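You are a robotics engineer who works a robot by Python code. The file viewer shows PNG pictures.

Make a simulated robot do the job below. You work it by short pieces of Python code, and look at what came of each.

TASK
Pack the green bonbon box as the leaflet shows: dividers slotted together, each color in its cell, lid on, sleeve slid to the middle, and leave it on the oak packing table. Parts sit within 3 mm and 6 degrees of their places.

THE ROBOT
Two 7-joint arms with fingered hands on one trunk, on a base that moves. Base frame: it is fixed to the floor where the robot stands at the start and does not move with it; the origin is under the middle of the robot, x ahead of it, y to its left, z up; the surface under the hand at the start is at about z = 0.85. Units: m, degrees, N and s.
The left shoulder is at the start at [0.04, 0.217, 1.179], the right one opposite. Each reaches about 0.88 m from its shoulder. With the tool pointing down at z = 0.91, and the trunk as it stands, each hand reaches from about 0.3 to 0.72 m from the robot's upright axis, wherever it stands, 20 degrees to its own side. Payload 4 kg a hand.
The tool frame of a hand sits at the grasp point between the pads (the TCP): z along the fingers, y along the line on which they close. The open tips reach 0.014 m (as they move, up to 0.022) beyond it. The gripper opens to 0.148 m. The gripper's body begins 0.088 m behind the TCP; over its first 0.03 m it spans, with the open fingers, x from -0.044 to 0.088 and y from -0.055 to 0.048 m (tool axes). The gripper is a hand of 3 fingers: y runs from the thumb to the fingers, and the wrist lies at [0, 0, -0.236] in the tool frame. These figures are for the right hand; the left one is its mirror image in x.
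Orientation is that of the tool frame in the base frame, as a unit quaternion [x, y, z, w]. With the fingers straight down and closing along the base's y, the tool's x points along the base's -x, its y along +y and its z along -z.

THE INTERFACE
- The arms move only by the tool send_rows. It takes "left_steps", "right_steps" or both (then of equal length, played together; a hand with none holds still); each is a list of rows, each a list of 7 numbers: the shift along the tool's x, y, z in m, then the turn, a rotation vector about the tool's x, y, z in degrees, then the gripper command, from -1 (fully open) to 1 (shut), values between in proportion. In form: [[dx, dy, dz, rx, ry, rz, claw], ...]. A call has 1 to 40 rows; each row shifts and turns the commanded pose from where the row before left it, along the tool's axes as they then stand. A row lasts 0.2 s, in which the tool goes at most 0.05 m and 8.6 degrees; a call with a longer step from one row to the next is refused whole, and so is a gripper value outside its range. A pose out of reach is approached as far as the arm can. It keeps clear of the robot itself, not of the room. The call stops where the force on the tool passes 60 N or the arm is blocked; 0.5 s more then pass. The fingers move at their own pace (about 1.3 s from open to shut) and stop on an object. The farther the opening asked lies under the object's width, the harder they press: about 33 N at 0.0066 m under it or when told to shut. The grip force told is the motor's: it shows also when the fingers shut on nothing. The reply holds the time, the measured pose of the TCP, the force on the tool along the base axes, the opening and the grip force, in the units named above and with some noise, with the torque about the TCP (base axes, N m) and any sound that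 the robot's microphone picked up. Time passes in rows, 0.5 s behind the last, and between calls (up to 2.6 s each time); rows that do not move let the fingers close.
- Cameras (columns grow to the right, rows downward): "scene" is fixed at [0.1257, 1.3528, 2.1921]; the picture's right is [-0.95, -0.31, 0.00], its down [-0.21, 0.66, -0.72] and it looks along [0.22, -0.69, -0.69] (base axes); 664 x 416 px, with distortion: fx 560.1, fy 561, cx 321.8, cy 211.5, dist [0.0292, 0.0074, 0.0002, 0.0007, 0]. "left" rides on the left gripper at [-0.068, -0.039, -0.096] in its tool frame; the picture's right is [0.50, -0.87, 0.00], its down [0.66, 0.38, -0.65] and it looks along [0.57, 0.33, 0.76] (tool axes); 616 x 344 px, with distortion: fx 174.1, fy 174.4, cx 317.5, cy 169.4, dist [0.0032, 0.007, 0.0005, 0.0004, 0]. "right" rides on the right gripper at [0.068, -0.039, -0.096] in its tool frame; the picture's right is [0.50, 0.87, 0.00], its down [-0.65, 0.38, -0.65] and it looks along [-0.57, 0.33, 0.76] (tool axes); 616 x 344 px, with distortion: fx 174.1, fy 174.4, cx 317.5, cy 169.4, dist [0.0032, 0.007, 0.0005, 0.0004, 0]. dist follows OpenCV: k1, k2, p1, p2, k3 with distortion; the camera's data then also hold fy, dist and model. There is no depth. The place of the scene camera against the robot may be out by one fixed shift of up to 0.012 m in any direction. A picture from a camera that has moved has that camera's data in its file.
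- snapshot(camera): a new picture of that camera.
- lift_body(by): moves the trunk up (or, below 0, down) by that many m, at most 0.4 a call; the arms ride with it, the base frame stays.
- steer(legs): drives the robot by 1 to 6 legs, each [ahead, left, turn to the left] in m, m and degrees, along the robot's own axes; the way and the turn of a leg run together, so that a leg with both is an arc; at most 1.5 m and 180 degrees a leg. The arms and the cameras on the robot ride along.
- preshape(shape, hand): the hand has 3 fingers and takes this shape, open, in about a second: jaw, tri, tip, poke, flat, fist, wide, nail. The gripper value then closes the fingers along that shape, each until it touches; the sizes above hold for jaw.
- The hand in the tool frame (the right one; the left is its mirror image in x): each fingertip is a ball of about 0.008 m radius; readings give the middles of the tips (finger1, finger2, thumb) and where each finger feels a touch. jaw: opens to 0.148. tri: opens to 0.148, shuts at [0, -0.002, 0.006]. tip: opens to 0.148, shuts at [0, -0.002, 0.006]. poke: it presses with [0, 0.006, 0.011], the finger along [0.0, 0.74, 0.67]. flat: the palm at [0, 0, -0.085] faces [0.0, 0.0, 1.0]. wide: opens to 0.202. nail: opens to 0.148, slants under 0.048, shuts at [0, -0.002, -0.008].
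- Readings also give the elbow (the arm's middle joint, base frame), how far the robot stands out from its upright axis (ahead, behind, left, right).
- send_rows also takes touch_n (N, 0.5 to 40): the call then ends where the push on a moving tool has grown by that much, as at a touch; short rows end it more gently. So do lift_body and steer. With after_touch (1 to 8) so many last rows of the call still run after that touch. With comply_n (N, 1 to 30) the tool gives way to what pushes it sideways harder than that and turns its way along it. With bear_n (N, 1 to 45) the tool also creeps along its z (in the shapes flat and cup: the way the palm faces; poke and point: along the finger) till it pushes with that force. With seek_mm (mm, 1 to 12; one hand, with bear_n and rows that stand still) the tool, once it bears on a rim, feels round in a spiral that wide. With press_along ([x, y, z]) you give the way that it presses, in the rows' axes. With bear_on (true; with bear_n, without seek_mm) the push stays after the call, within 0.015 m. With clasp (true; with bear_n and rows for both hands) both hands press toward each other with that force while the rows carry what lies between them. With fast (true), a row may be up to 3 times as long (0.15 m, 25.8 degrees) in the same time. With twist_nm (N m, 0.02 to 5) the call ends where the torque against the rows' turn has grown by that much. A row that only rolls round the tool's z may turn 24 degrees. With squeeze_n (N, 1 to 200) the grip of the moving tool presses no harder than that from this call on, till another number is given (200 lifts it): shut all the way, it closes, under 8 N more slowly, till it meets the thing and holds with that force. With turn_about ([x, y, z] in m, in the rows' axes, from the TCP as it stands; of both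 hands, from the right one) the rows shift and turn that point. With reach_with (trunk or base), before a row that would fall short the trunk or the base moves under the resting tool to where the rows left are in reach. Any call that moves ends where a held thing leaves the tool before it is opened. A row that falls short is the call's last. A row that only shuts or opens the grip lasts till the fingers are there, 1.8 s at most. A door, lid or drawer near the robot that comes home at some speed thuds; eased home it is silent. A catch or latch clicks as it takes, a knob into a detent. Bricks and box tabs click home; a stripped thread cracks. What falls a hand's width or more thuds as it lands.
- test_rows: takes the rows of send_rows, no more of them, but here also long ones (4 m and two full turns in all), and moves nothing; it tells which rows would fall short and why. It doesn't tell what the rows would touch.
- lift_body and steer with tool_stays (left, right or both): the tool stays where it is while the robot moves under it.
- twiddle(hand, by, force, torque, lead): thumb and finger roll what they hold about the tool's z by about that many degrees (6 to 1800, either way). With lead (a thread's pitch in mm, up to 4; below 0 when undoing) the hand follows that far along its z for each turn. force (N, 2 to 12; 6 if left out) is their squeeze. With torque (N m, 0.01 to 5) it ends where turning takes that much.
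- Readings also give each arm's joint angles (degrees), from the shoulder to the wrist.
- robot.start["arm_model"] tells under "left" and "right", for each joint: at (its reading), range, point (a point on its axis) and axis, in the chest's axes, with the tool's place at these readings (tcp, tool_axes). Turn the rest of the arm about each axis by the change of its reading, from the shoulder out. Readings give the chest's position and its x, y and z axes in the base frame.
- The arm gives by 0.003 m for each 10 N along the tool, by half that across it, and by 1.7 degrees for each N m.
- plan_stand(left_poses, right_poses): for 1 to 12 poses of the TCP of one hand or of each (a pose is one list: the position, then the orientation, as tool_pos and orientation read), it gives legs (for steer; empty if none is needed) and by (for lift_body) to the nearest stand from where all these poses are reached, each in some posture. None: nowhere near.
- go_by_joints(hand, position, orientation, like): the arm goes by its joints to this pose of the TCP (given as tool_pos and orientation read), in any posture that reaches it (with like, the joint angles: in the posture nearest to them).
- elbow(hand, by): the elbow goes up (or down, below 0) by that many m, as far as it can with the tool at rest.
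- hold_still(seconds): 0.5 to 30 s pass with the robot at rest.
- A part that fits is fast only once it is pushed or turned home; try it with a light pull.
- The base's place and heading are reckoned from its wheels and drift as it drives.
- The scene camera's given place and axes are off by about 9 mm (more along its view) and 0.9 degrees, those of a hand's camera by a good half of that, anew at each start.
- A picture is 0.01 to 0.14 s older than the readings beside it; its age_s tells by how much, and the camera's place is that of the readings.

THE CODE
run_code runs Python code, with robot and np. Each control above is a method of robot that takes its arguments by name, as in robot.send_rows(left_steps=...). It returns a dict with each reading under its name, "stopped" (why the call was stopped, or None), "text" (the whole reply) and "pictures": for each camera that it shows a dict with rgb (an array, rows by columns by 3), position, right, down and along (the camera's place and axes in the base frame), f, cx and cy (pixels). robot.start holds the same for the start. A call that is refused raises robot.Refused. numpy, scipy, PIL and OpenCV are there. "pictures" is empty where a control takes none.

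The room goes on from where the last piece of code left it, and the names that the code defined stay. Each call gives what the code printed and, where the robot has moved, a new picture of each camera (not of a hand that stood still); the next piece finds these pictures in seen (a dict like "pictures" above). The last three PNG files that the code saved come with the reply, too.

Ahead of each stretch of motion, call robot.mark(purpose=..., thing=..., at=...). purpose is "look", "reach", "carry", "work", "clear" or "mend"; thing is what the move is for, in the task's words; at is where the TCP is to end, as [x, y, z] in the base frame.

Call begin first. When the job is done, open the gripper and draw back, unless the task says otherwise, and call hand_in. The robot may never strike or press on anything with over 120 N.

Request:
begin()

```text
The code runs in /workdir/runs/start0.
t: 0.0
left_tool_pos: [0.4197, 0.17, 1.0773]
left_orientation: [0.0, 1.0, 0.001, 0.0]
left_wrist_force: [-0.2, -0.2, -0.8]
left_moment: [-0.02, 0.01, -0.01]
left_opening: 0.1478
left_gripper_force: 0.0
left_shape: jaw
left_fingertips: [[-0.0714, 0.0404, 0.0061], [0.0715, 0.0409, 0.0055], [0.0008, -0.0819, 0.0052]]
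left_joint angles: [105.2, 40.3, -83.5, 115.6, -115.4, 123.5, -55.5]
left_elbow: [0.3291, 0.4315, 1.2619]
right_tool_pos: [0.412, -0.1855, 1.1218]
right_orientation: [0.0, 1.0, 0.0, 0.0]
right_wrist_force: [0.4, 0.3, -0.6]
right_moment: [0.01, -0.01, -0.01]
right_opening: 0.148
right_gripper_force: 0.1
right_shape: jaw
right_fingertips: [[0.0712, 0.0414, 0.0066], [-0.0713, 0.0409, 0.0053], [0.0002, -0.0815, 0.0065]]
right_joint angles: [105.8, 41.0, -75.5, 113.2, -120.3, 137.1, 115.3]
right_elbow: [0.3185, -0.4343, 1.2668]
trunk travel left (down, up): [-0.35, 0.156]
robot x, y, heading: [-0.0011, -0.0027, 0.1]
stands out: [0.514, 0.276, 0.496, 0.505]
chest position: [0.0055, 0.0003, 1.1775]
chest axes: [[1.0, 0.0, -0.0044], [0.0, 1.0, 0.0001], [0.0044, -0.0001, 1.0]]
at 0 s; pictures: scene, right, left
```

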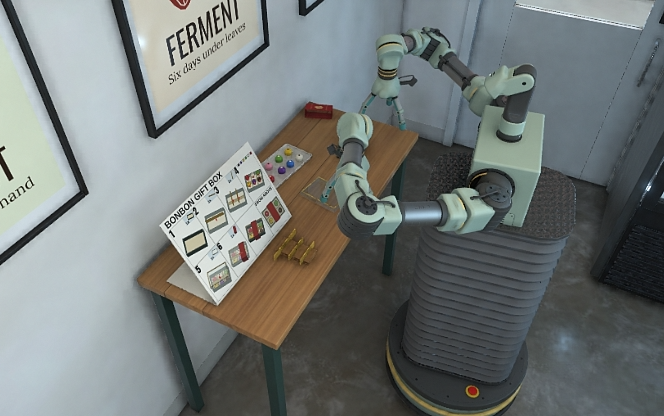

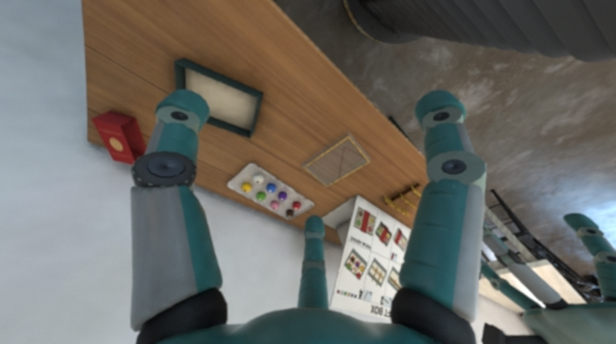

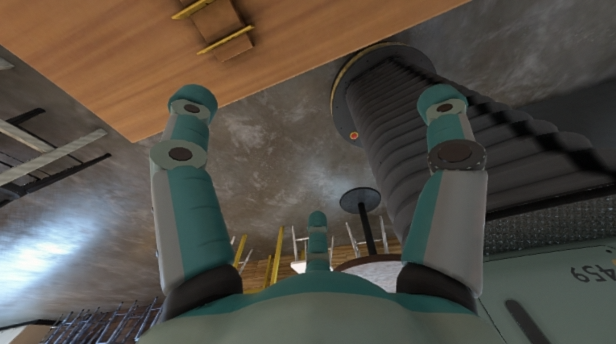

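```python
import numpy as np, cv2
from PIL import Image
S=robot.start
print(S.keys())
for k,p in S['pictures'].items():
    print(k,{a:(b if a!='rgb' else b.shape) for a,b in p.items()})
def crop(img,x0,y0,x1,y1,s,name):
    im=Image.fromarray(img[y0:y1,x0:x1]).resize(((x1-x0)*s,(y1-y0)*s),Image.LANCZOS); im.save(name)
P=S['pictures']
crop(P['scene']['rgb'],150,130,330,310,6,'a.png')
crop(P['scene']['rgb'],240,85,420,275,6,'b.png')
crop(P['right']['rgb'],80,40,440,330,4,'c.png')
print(S['arm_model'])
```

```text
dict_keys(['stopped', 'text', 't', 'left_tool_pos', 'left_orientation', 'left_wrist_force', 'left_moment', 'left_opening', 'left_gripper_force', 'left_shape', 'left_fingertips', 'left_joint angles', 'left_elbow', 'right_tool_pos', 'right_orientation', 'right_wrist_force', 'right_moment', 'right_opening', 'right_gripper_force', 'right_shape', 'right_fingertips', 'right_joint angles', 'right_elbow', 'trunk travel left (down, up)', 'robot x, y, heading', 'stands out', 'chest position', 'chest axes', 'pictures', 'arm_model'])
scene {'position': array([0.1257, 1.3528, 2.1921]), 'right': array([-0.9509, -0.3096,  0.    ]), 'down': array([-0.2143,  0.6583, -0.7216]), 'along': array([ 0.2234, -0.6861, -0.6923]), 'f': 560.1, 'cx': 321.8, 'cy': 211.5, 'fy': 561.0, 'dist': array([0.0292, 0.0074, 0.0002, 0.0007, 0.    ]), 'model': 'radial', 'age_s': 0.073, 'rgb': (416, 664, 3)}
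right {'position': array([ 0.3449, -0.2238,  1.2184]), 'right': array([-5.009e-01,  8.655e-01,  1.000e-04]), 'down': array([0.6563, 0.3798, 0.652 ]), 'along': array([ 0.5642,  0.3267, -0.7582]), 'f': 174.1, 'cx': 317.5, 'cy': 169.4, 'fy': 174.4, 'dist': array([0.0032, 0.007 , 0.0005, 0.0004, 0.    ]), 'model': 'radial', 'age_s': 0.094, 'rgb': (344, 616, 3)}
left {'position': array([0.487 , 0.1291, 1.1712]), 'right': array([-0.4992, -0.8665, -0.0021]), 'down': array([-0.6558,  0.3763,  0.6545]), 'along': array([-0.5664,  0.328 , -0.7561]), 'f': 174.1, 'cx': 317.5, 'cy': 169.4, 'fy': 174.4, 'dist': array([0.0032, 0.007 , 0.0005, 0.0004, 0.    ]), 'model': 'radial', 'age_s': 0.092, 'rgb': (344, 616, 3)}
{'left': {'at': [105.18, 40.29, -83.52, 115.59, -115.44, 123.46, -55.49], 'range': [[-66.0, 170.0], [-23.0, 147.0], [-147.0, 147.0], [2.0, 144.0], [-164.0, 164.0], [-164.0, 164.0], [-172.0, 172.0]], 'point': [[0.0348, 0.1465, 0.001], [0.0348, 0.2166, 0.001], [0.1154, 0.2875, 0.0232], [0.3211, 0.4301, 0.0835], [0.3677, 0.3522, 0.1073], [0.4081, 0.1703, 0.1384], [0.4085, 0.1703, 0.0834]], 'axis': [[0.0, -1.0, 0.0001], [-0.2661, 0.0001, 0.9639], [-0.7352, -0.6467, -0.2029], [0.3347, -0.0861, -0.9384], [-0.2139, 0.9629, -0.1647], [0.4861, 0.7137, 0.5043], [-0.008, -0.0004, 1.0]], 'slides': [False, False, False, False, False, False, False], 'tcp': [0.41, 0.1704, -0.0973], 'tool_axes': [[-1.0, -0.0006, -0.008], [-0.0006, 1.0, 0.0004], [0.008, 0.0004, -1.0]]}, 'right': {'at': [105.82, 41.01, -75.46, 113.24, -120.31, 137.08, 115.26], 'range': [[-66.0, 170.0], [-23.0, 147.0], [-147.0, 147.0], [2.0, 144.0], [-164.0, 164.0], [-164.0, 164.0], [-172.0, 172.0]], 'point': [[0.0348, -0.1463, 0.001], [0.0348, -0.2165, 0.001], [0.1143, -0.2884, 0.0239], [0.3159, -0.4342, 0.0898], [0.3611, -0.361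, 0.1273], [0.4009, -0.1853, 0.1841], [0.4013, -0.1853, 0.1291]], 'axis': [[0.0, -1.0, 0.0001], [0.2769, -0.0001, -0.9609], [0.7251, -0.6562, 0.2089], [-0.4263, -0.1894, 0.8845], [0.2108, 0.9301, 0.3008], [-0.3659, 0.7832, -0.5027], [0.0075, 0.0003, -1.0]], 'slides': [False, False, False, False, False, False, False], 'tcp': [0.4027, -0.1852, -0.0516], 'tool_axes': [[-1.0, -0.0002, -0.0075], [-0.0002, 1.0, 0.0003], [0.0075, 0.0003, -1.0]]}}
at 0 s; pictures: a.png, b.png, c.png
```

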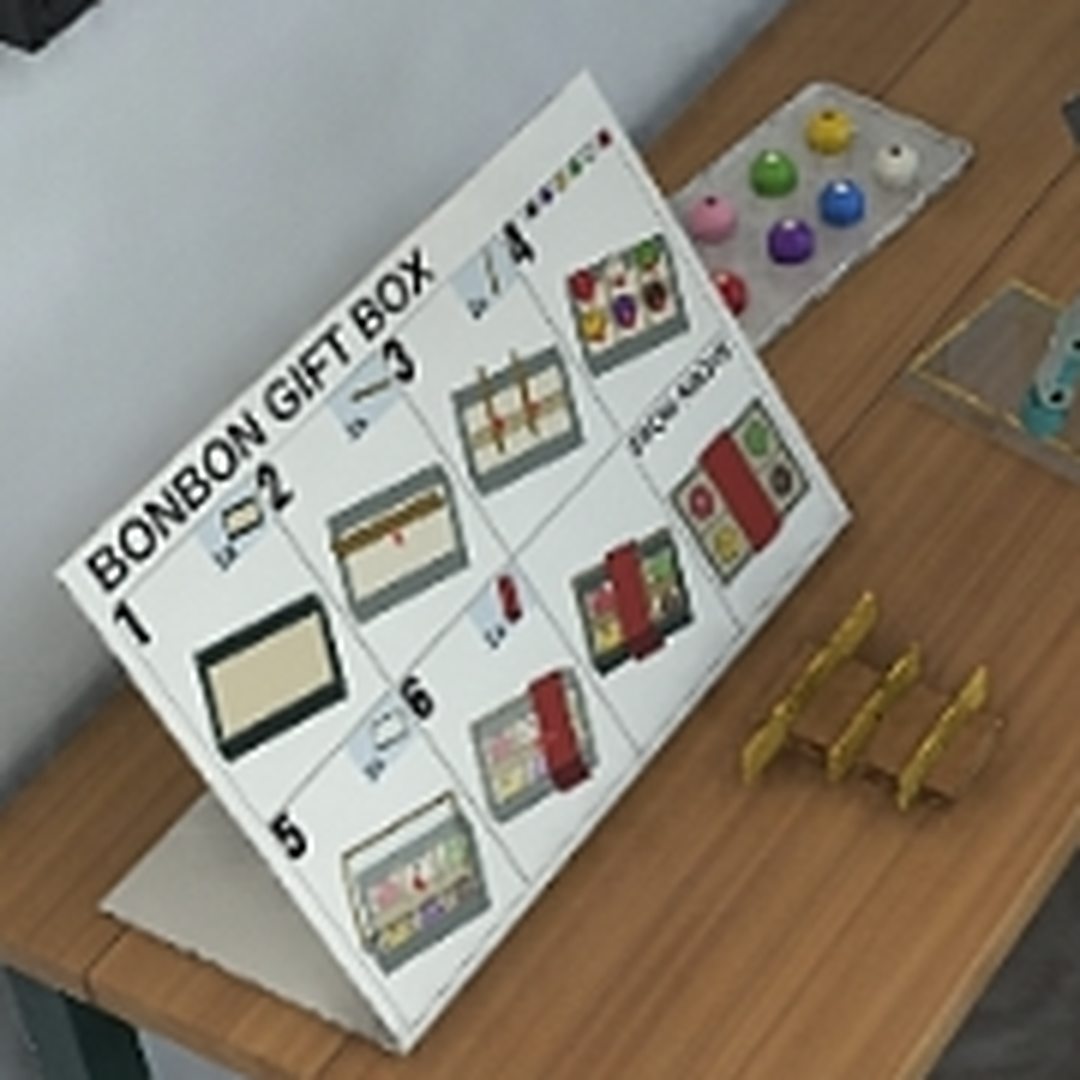

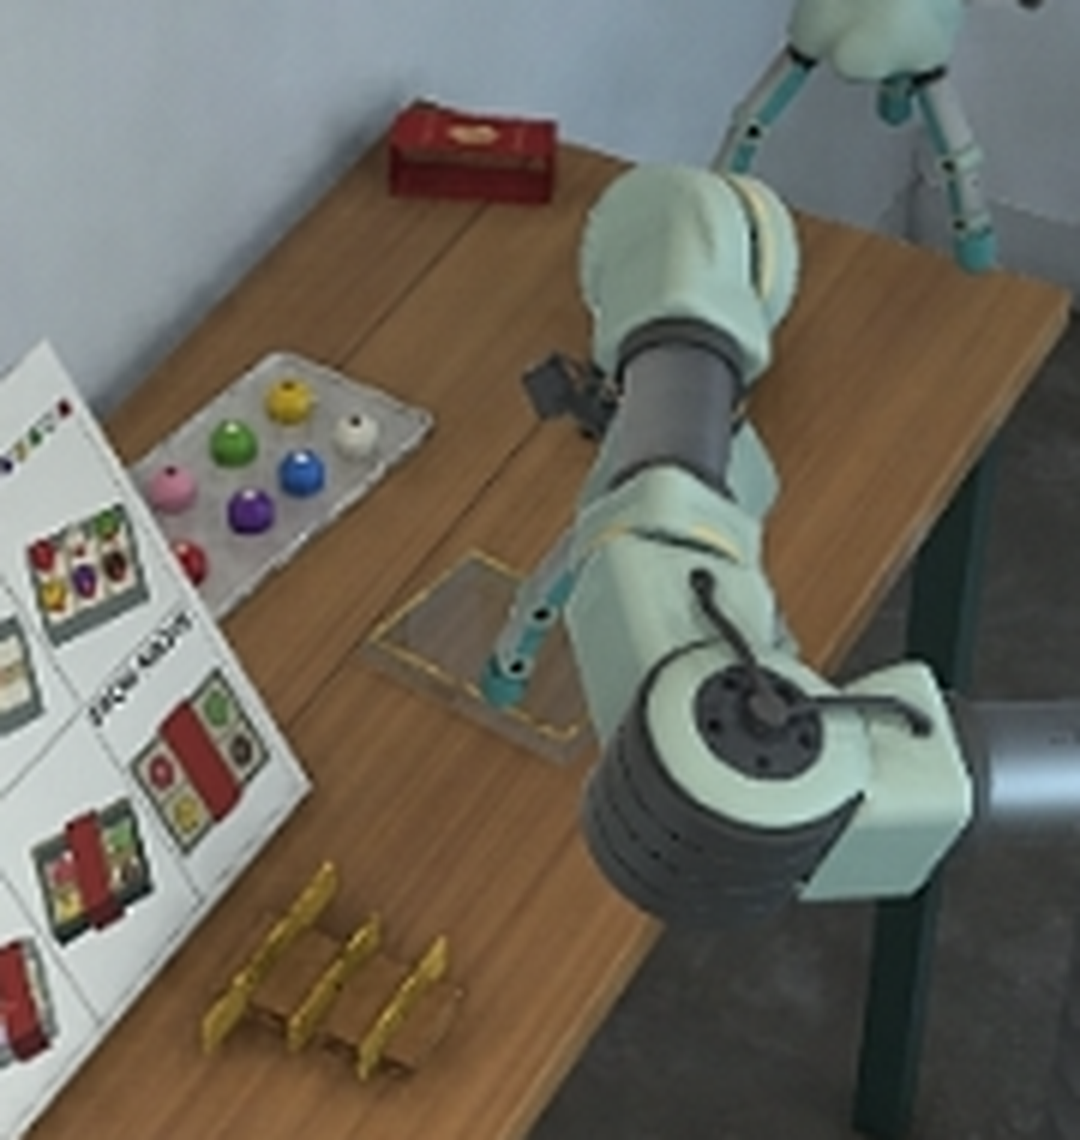

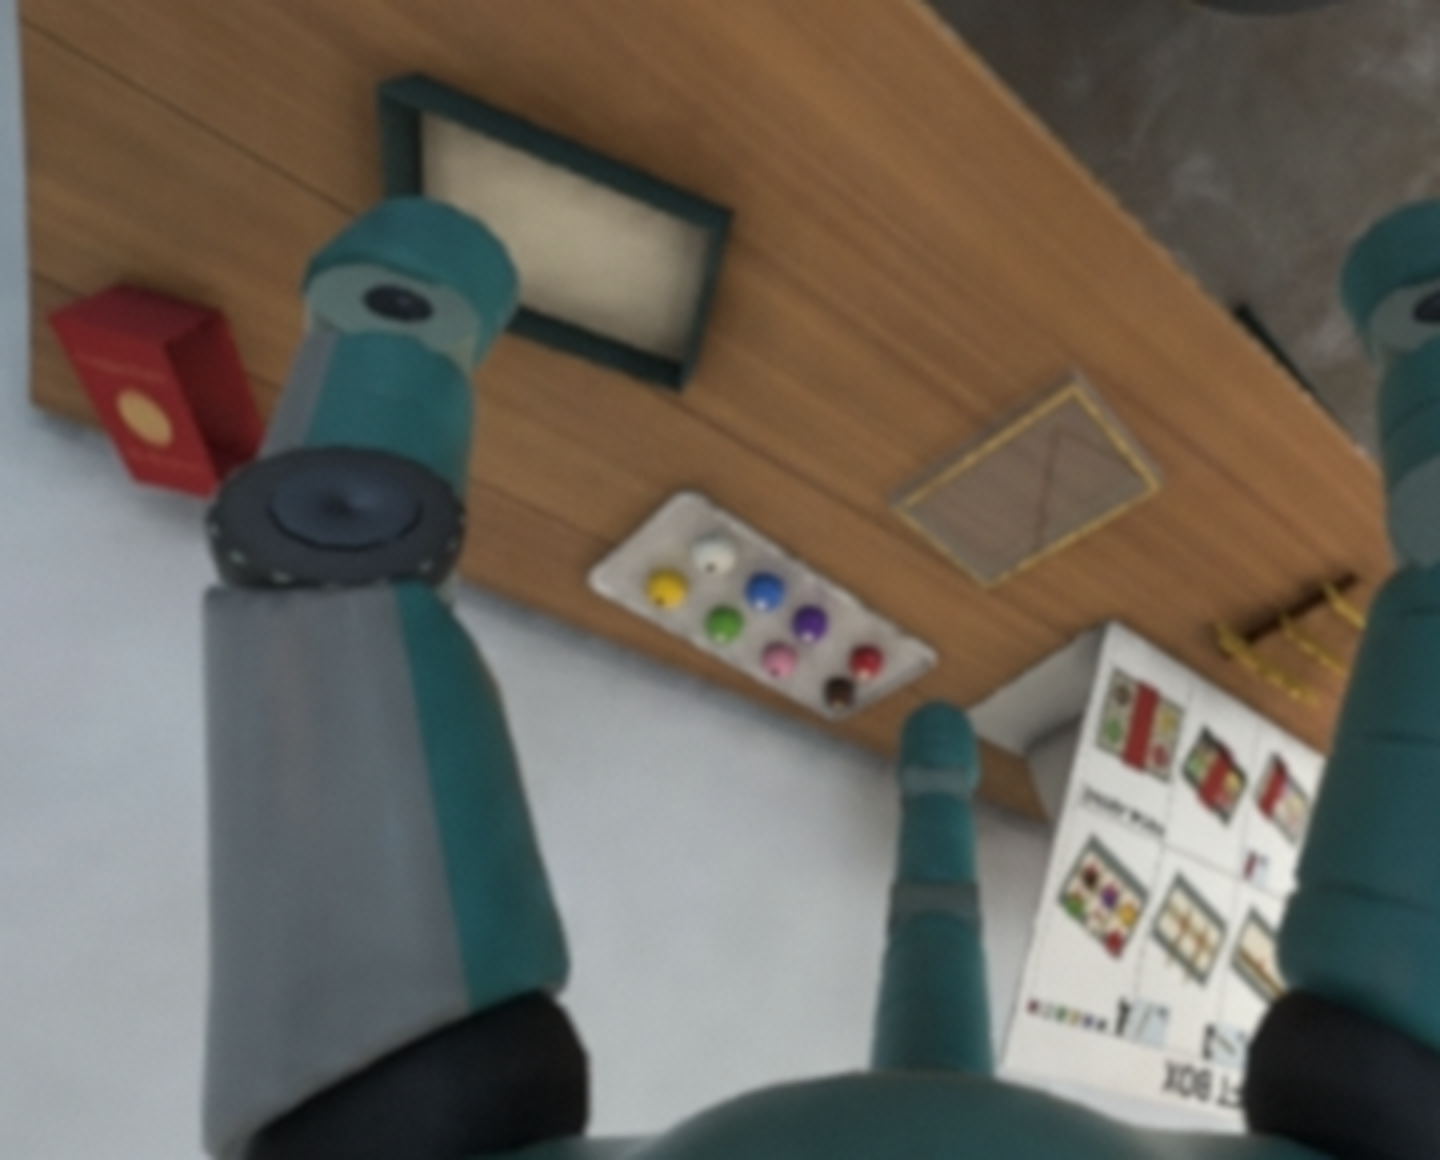

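```python
from scipy.spatial.transform import Rotation as Rot
def cam(p):
    Rm=np.array([p['right'],p['down'],p['along']],float)
    u,s,vt=np.linalg.svd(Rm); Rm=u@vt
    K=np.array([[p['f'],0,p['cx']],[0,p.get('fy',p['f']),p['cy']],[0,0,1]])
    return np.array(p['position'],float),Rm,K,np.array(p.get('dist',np.zeros(5)),float)
def ray(p,uv):
    c,Rm,K,d=cam(p)
    uv=np.array(uv,float).reshape(-1,1,2)
    n=cv2.undistortPoints(uv,K,d).reshape(-1,2)
    v=np.c_[n,np.ones(len(n))]@Rm
    return c,v/np.linalg.norm(v,axis=1)[:,None]
def onz(p,uv,z):
    c,v=ray(p,uv); t=(z-c[2])/v[:,2]; r=c+v*t[:,None]
    return r[0] if len(r)==1 else r
def proj(p,X):
    c,Rm,K,d=cam(p); X=np.array(X,float).reshape(-1,3)
    Y=(X-c)@Rm.T
    x=Y[:,0]/Y[:,2]; y=Y[:,1]/Y[:,2]; r2=x*x+y*y
    rad=1+d[0]*r2+d[1]*r2**2+d[4]*r2**3
    xd=x*rad+2*d[2]*x*y+d[3]*(r2+2*x*x); yd=y*rad+d[2]*(r2+2*y*y)+2*d[3]*x*y
    uv=np.c_[K[0,0]*xd+K[0,2],K[1,1]*yd+K[1,2]]
    uv[Y[:,2]<=0.001]=-1000
    return uv
def tri(obs):
    A=np.zeros((3,3));b=np.zeros(3);L=[]
    for p,uv in obs:
        c,v=ray(p,uv);v=v[0];M=np.eye(3)-np.outer(v,v);A+=M;b+=M@c;L.append((c,M))
    X=np.linalg.solve(A,b)
    return X,[float(np.linalg.norm(M@(X-c))) for c,M in L]
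def topview(p,z,x0,x1,y0,y1,res=0.001,name=None,grid=0.05,img=None):
    # up = +x, left = +y
    xs=np.arange(x1,x0,-res); ys=np.arange(y1,y0,-res)
    Xg,Yg=np.meshgrid(xs,ys,indexing='ij')
    uv=proj(p,np.c_[Xg.ravel(),Yg.ravel(),np.full(Xg.size,z)]).reshape(len(xs),len(ys),2).astype(np.float32)
    im=cv2.remap(p['rgb'] if img is None else img,uv[...,0],uv[...,1],cv2.INTER_CUBIC)
    im=np.ascontiguousarray(im)
    if grid:
        for x in np.arange(np.ceil(x0/grid)*grid,x1,grid):
            r=int(round((x1-x)/res)); 
            cv2.putText(im,'%.2f'%x,(2,r-2),0,0.4,(0,255,255),1)
            for y in np.arange(np.ceil(y0/grid)*grid,y1,grid):
                cc=int(round((y1-y)/res)); cv2.drawMarker(im,(cc,r),(0,255,255),cv2.MARKER_CROSS,7,1)
        for y in np.arange(np.ceil(y0/grid)*grid,y1,grid):
            cc=int(round((y1-y)/res)); cv2.putText(im,'%.2f'%y,(cc-15,12),0,0.4,(0,255,255),1)
    if name: Image.fromarray(im).save(name)
    return im
def snap(c,n=1):
    L=[robot.snapshot(camera=c) for i in range(n)]
    ps=[l['pictures'][c] for l in L]
    p=dict(ps[-1]); p['rgb']=np.clip(np.mean([q['rgb'].astype(float) for q in ps],0)+.5,0,255).astype(np.uint8)
    for k in ['position','right','down','along']: p[k]=np.mean([q[k] for q in ps],0)
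    return p
sc0=snap('scene',6); r0=snap('right',6); l0=snap('left',6)
topview(sc0,0.85,0.2,0.9,-0.6,0.7,name='a.png')
topview(r0,0.85,0.2,0.9,-0.6,0.7,name='b.png')
topview(l0,0.85,0.2,0.9,-0.6,0.7,name='c.png')
```

```text
at 0 s; pictures: a.png, b.png, c.png
```

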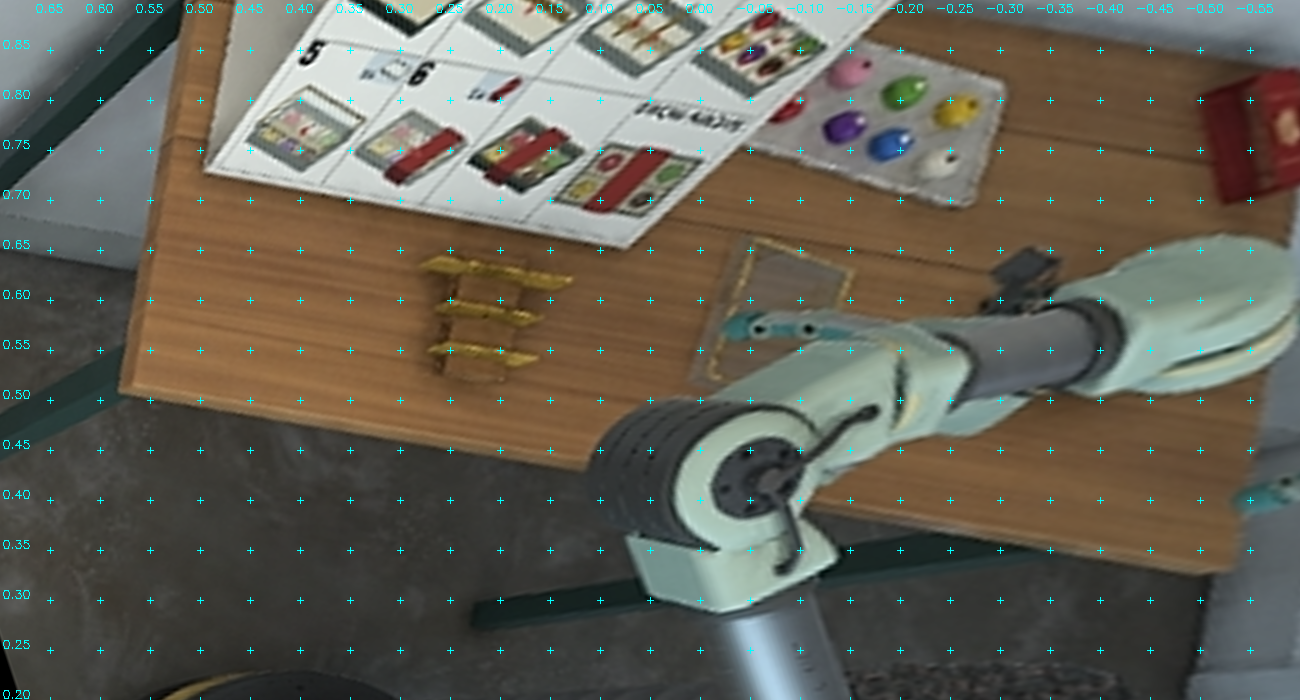

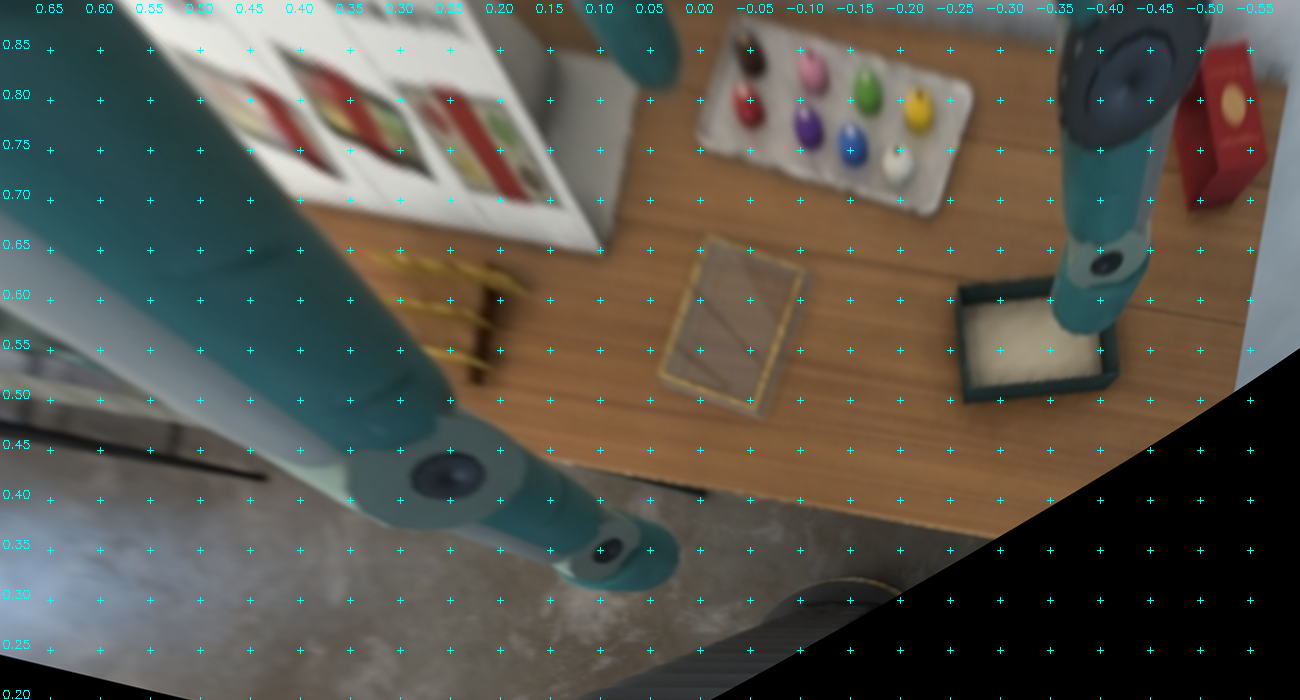

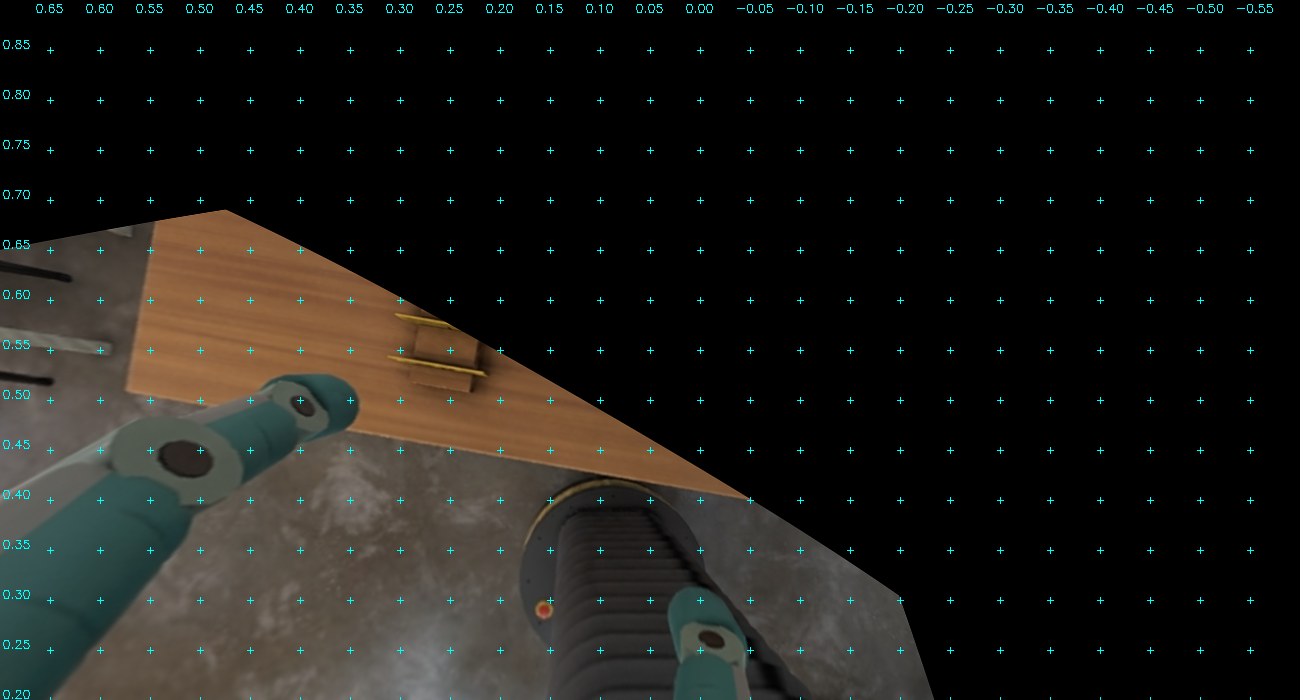

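```python
sc0=snap('scene',12)
def rect(img,pts,W,H,name):
    M=cv2.getPerspectiveTransform(np.float32(pts),np.float32([[0,0],[W,0],[W,H],[0,H]]))
    im=cv2.warpPerspective(img,M,(W,H),flags=cv2.INTER_LANCZOS4); Image.fromarray(im).save(name); return im
pts=np.array([[57,573],[586,70],[852,517],[403,1052]])/6+[150,130]-0.5
rect(sc0['rgb'],pts,1500,1060,'a.png')
crop(sc0['rgb'],265,220,325,275,18,'b.png')
crop(l0['rgb'],150,0,280,80,10,'c.png')
```

```text
at 0 s; pictures: a.png, b.png, c.png
```

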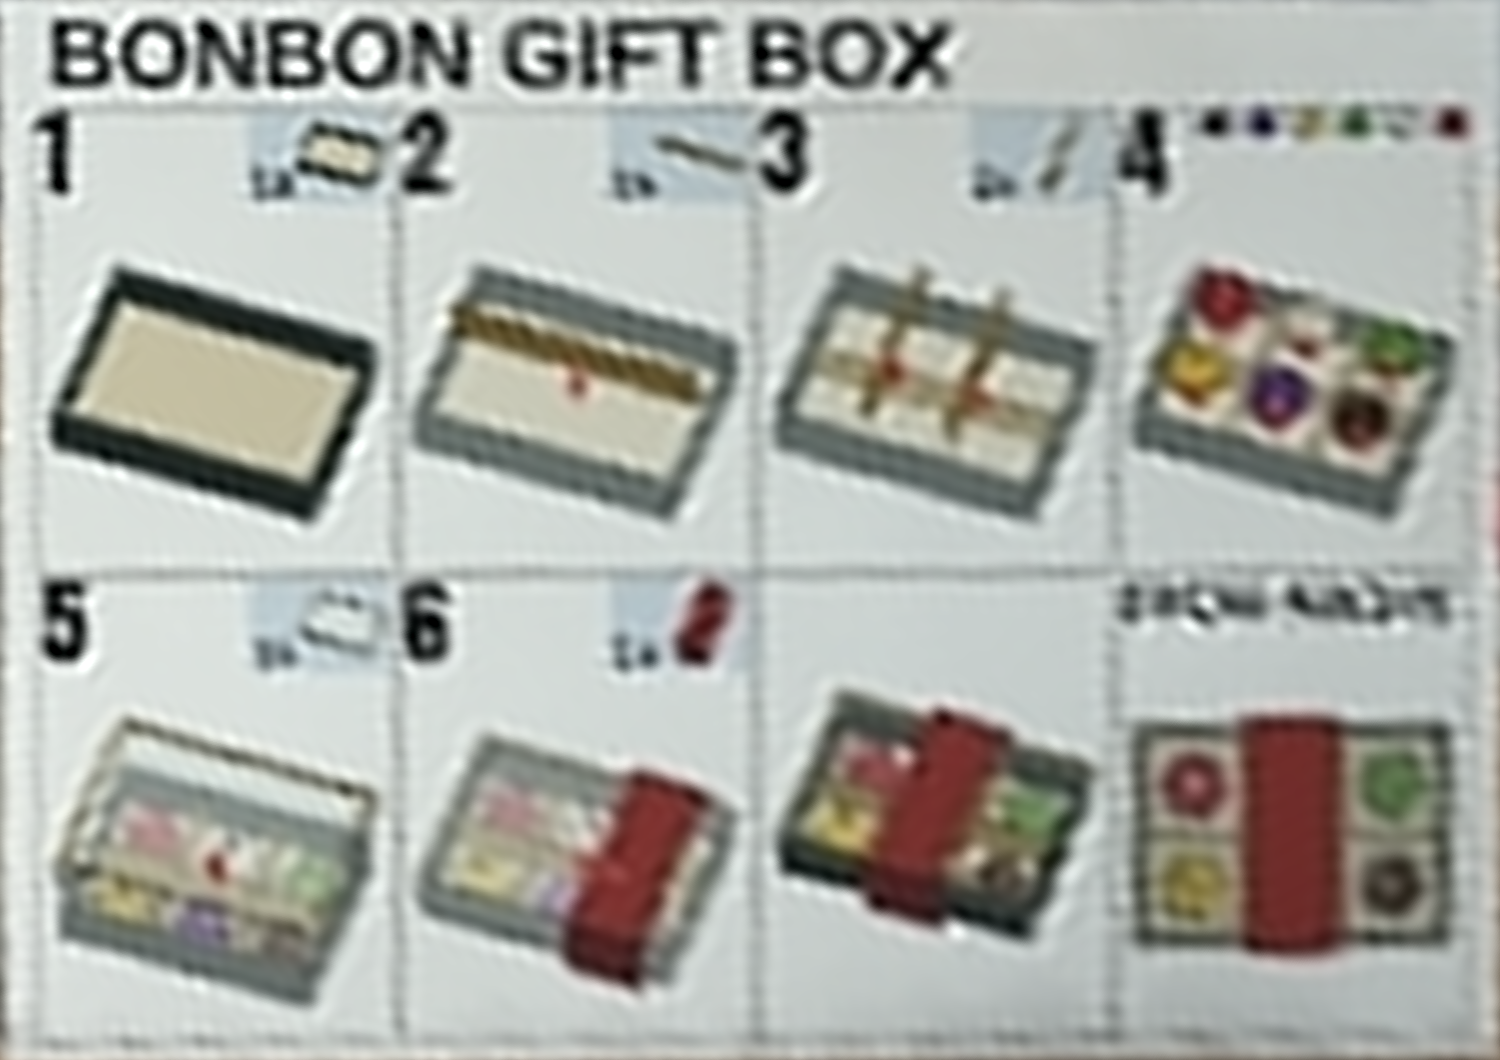

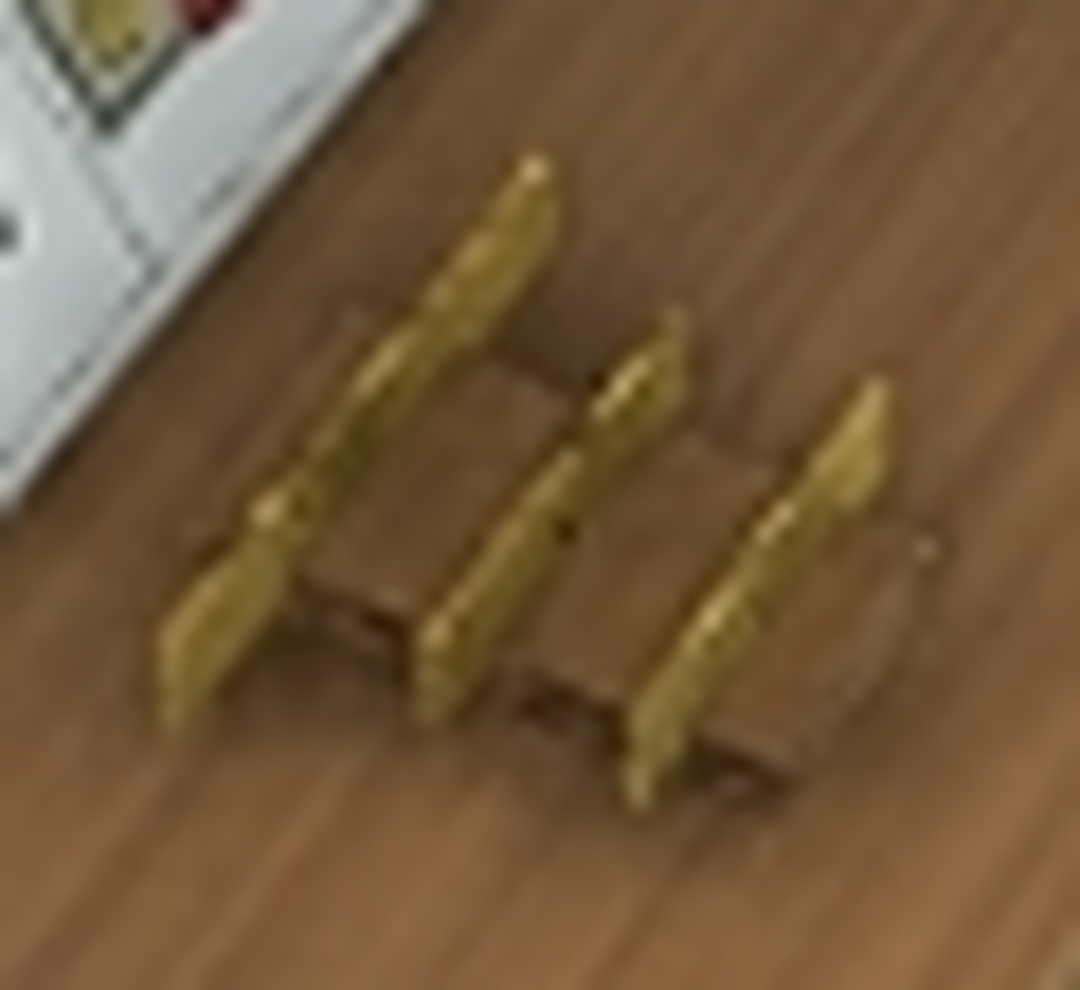

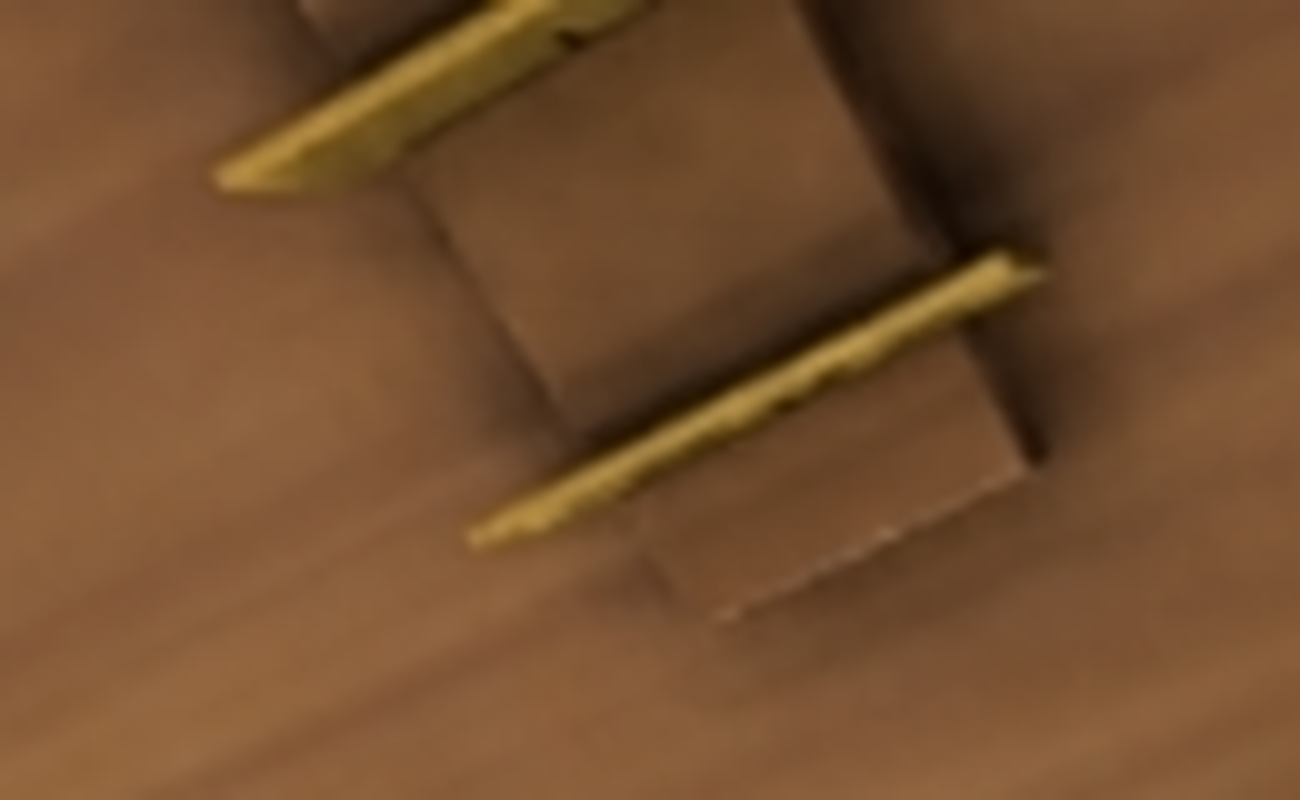

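```python
im=sc0['rgb'].copy(); s=3
big=cv2.resize(im,None,fx=s,fy=s,interpolation=cv2.INTER_CUBIC)
def drawpoly(big,p,X,s,col=(255,0,0),off=(0,0),closed=True):
    uv=(proj(p,X)+0.5-np.array(off))*s-0.5
    cv2.polylines(big,[np.int32(np.round(uv*16))],closed,col,1,cv2.LINE_AA,4)
a=np.linspace(0,2*np.pi,60)
drawpoly(big,sc0,np.c_[0.276*np.cos(a),0.276*np.sin(a),0*a+0.15],s)
for z,col in [(0.2,(0,255,0)),(0.85,(0,255,255)),(0.95,(255,255,0))]:
    drawpoly(big,sc0,[[0.18,0.2,z],[0.18,-0.2,z],[-0.2,-0.2,z],[-0.2,0.2,z]],s,col)
Image.fromarray(big[:,900:]).save('a.png')
def qdown(yaw):  # tool z down, yaw: rotation about base z from the start orientation
    return (Rot.from_euler('z',yaw,degrees=True)*Rot.from_quat([0,1,0,0]))
def pose(p,yaw): return list(p)+list(qdown(yaw).as_quat())
print(robot.plan_stand(right_poses=[pose([0.555,-0.335,0.87],0),pose([0.83,-0.05,0.87],0),pose([0.76,-0.52,0.87],0),pose([0.57,-0.035,0.87],0)],left_poses=[pose([0.555,-0.335,0.87],0),pose([0.55,0.25,0.87],0)]))
print(robot.plan_stand(right_poses=[pose([0.555,-0.335,0.87],0),pose([0.62,0.25,0.87],90),pose([0.53,0.25,0.87],90)]))
print(robot.plan_stand(left_poses=[pose([0.555,-0.335,0.87],-90),pose([0.62,0.25,0.87],-90),pose([0.53,0.25,0.87],-90)]))
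```

```text
{'stopped': None, 'text': 'legs: None\nby: None', 'legs': None, 'by': None, 'pictures': {}}
{'stopped': None, 'text': 'legs: [[0.15, 0.225, 0.0]]\nby: 0.0', 'legs': [[0.15, 0.225, 0.0]], 'by': 0.0, 'pictures': {}}
{'stopped': None, 'text': 'legs: [[0.15, -0.15, 0.0], [0.0, 0.0, -15.0]]\nby: 0.0', 'legs': [[0.15, -0.15, 0.0], [0.0, 0.0, -15.0]], 'by': 0.0, 'pictures': {}}
at 0 s; pictures: scene, a.png
```

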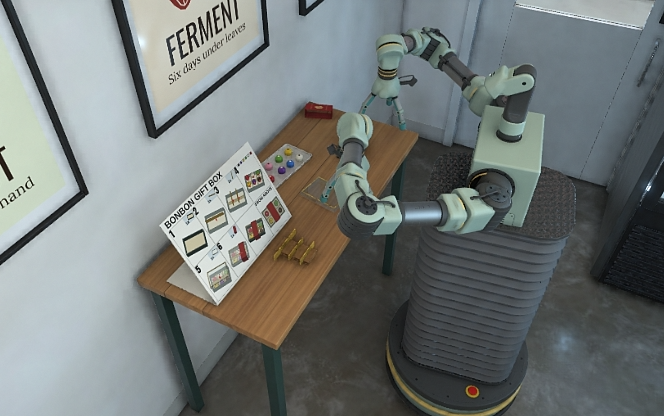

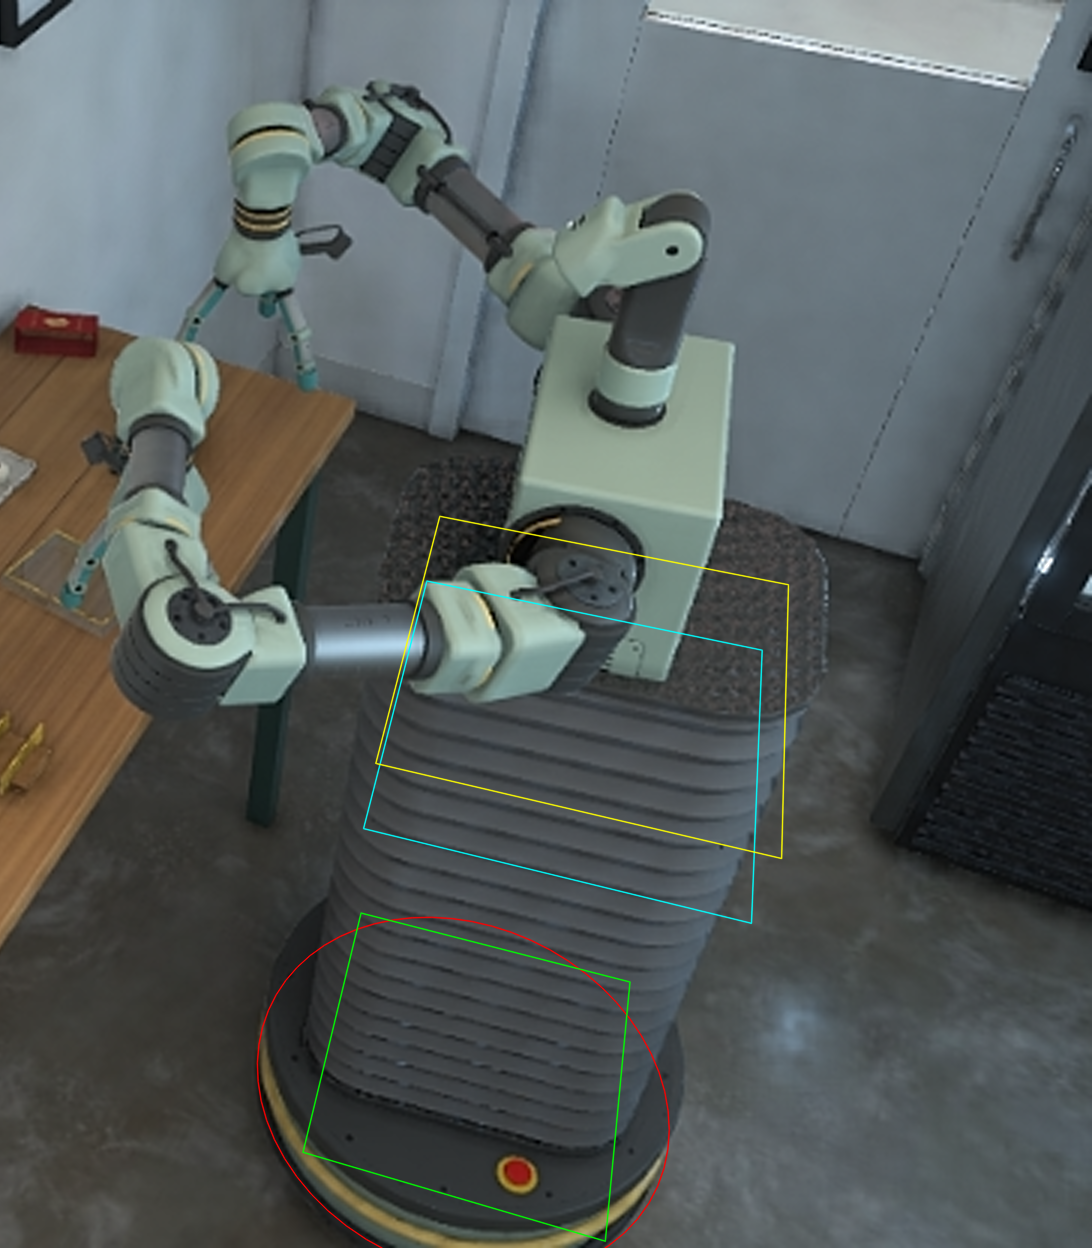

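```python
pp=np.array([[415,465],[400,500],[383,580],[826,570],[826,670],[600,690],[740,712],[470,455],[740,500]],float); pp[:,0]+=900; pp=(pp+.5)/3-.5
for z in [0.95,1.0,1.05]:
    print(z,np.round(onz(sc0,pp,z)[:,:2],3).tolist())
pp=np.array([[305,1030],[330,1085],[420,1120],[560,1148],[620,1135]],float); pp[:,0]+=900; pp=(pp+.5)/3-.5
for z in [0.2,0.25]:
    print(z,np.round(onz(sc0,pp,z)[:,:2],3).tolist())
topview(r0,0.85,0.45,0.65,-0.47,-0.2,res=0.00025,name='a.png',grid=0.02)
topview(r0,0.85,0.45,0.7,-0.15,0.1,res=0.00025,name='b.png',grid=0.02)
topview(r0,0.85,0.62,0.9,-0.6,0.03,res=0.0005,name='c.png',grid=0.05)
```

```text
0.95 [[0.222, -0.285], [0.228, -0.215], [0.222, -0.07], [-0.239, -0.237], [-0.239, -0.073], [-0.021, 0.029], [-0.158, 0.017], [0.163, -0.325], [-0.145, -0.335]]
1.0 [[0.218, -0.219], [0.224, -0.151], [0.218, -0.013], [-0.224, -0.173], [-0.225, -0.016], [-0.015, 0.082], [-0.146, 0.07], [0.162, -0.257], [-0.134, -0.267]]
1.05 [[0.215, -0.153], [0.22, -0.088], [0.214, 0.044], [-0.21, -0.109], [-0.21, 0.042], [-0.009, 0.135], [-0.135, 0.124], [0.16, -0.19], [-0.123, -0.199]]
0.2 [[0.215, 0.02], [0.166, 0.093], [0.043, 0.107], [-0.135, 0.09], [-0.206, 0.047]]
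0.25 [[0.213, 0.053], [0.165, 0.125], [0.045, 0.138], [-0.128, 0.122], [-0.198, 0.08]]
at 0 s; pictures: a.png, b.png, c.png
```

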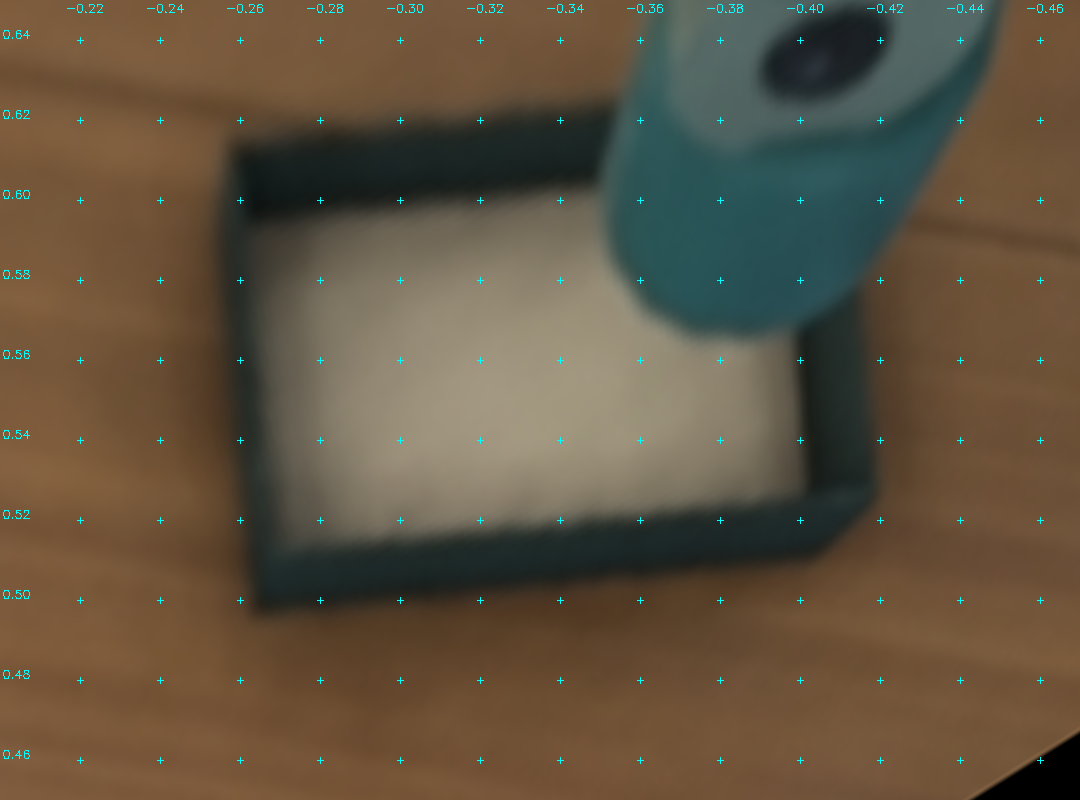

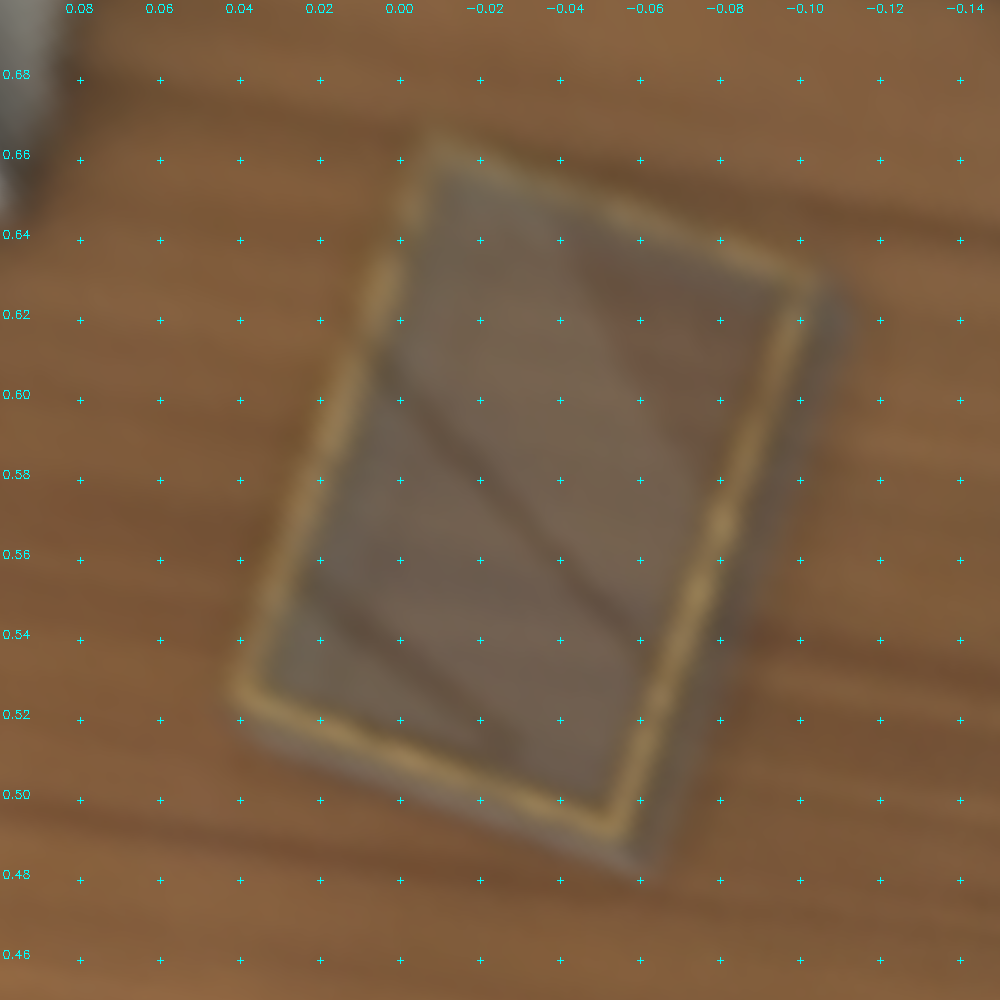

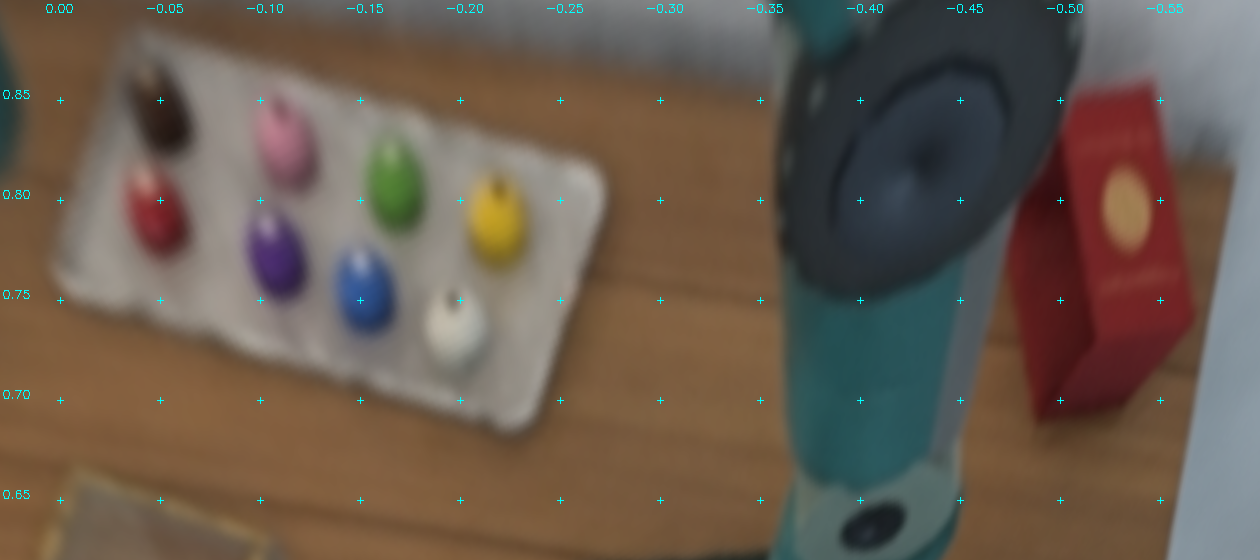

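```python
L=[robot.snapshot(camera='left') for i in range(8)]
print(L[0].keys()); print(L[0]['text'])
print(np.array([l['pictures']['left']['position'] for l in L]))
print(np.array([l['pictures']['left']['along'] for l in L]))
print(onz(sc0,[[445,146],[590,180],[590,272],[660,298],[387,273],[196,410],[580,190]],0).round(2))
```

```text
dict_keys(['stopped', 'text', 'taken', 'pictures'])
taken
[[0.487  0.1291 1.1712]
 [0.487  0.1291 1.1712]
 [0.487  0.1291 1.1712]
 [0.487  0.1291 1.1712]
 [0.487  0.1291 1.1712]
 [0.487  0.1291 1.1712]
 [0.487  0.1291 1.1712]
 [0.487  0.1291 1.1712]]
[[-0.5664  0.328  -0.7561]
 [-0.5664  0.328  -0.7561]
 [-0.5664  0.328  -0.7561]
 [-0.5664  0.328  -0.7561]
 [-0.5664  0.328  -0.7561]
 [-0.5664  0.328  -0.7561]
 [-0.5664  0.328  -0.7561]
 [-0.5664  0.328  -0.7561]]
[[ 0.27 -1.64  0.  ]
 [-0.6  -1.57  0.  ]
 [-0.59 -0.82  0.  ]
 [-0.9  -0.75  0.  ]
 [ 0.38 -0.49  0.  ]
 [ 0.96  0.46  0.  ]
 [-0.55 -1.46  0.  ]]
at 0 s; pictures: none, as the robot has not moved
```

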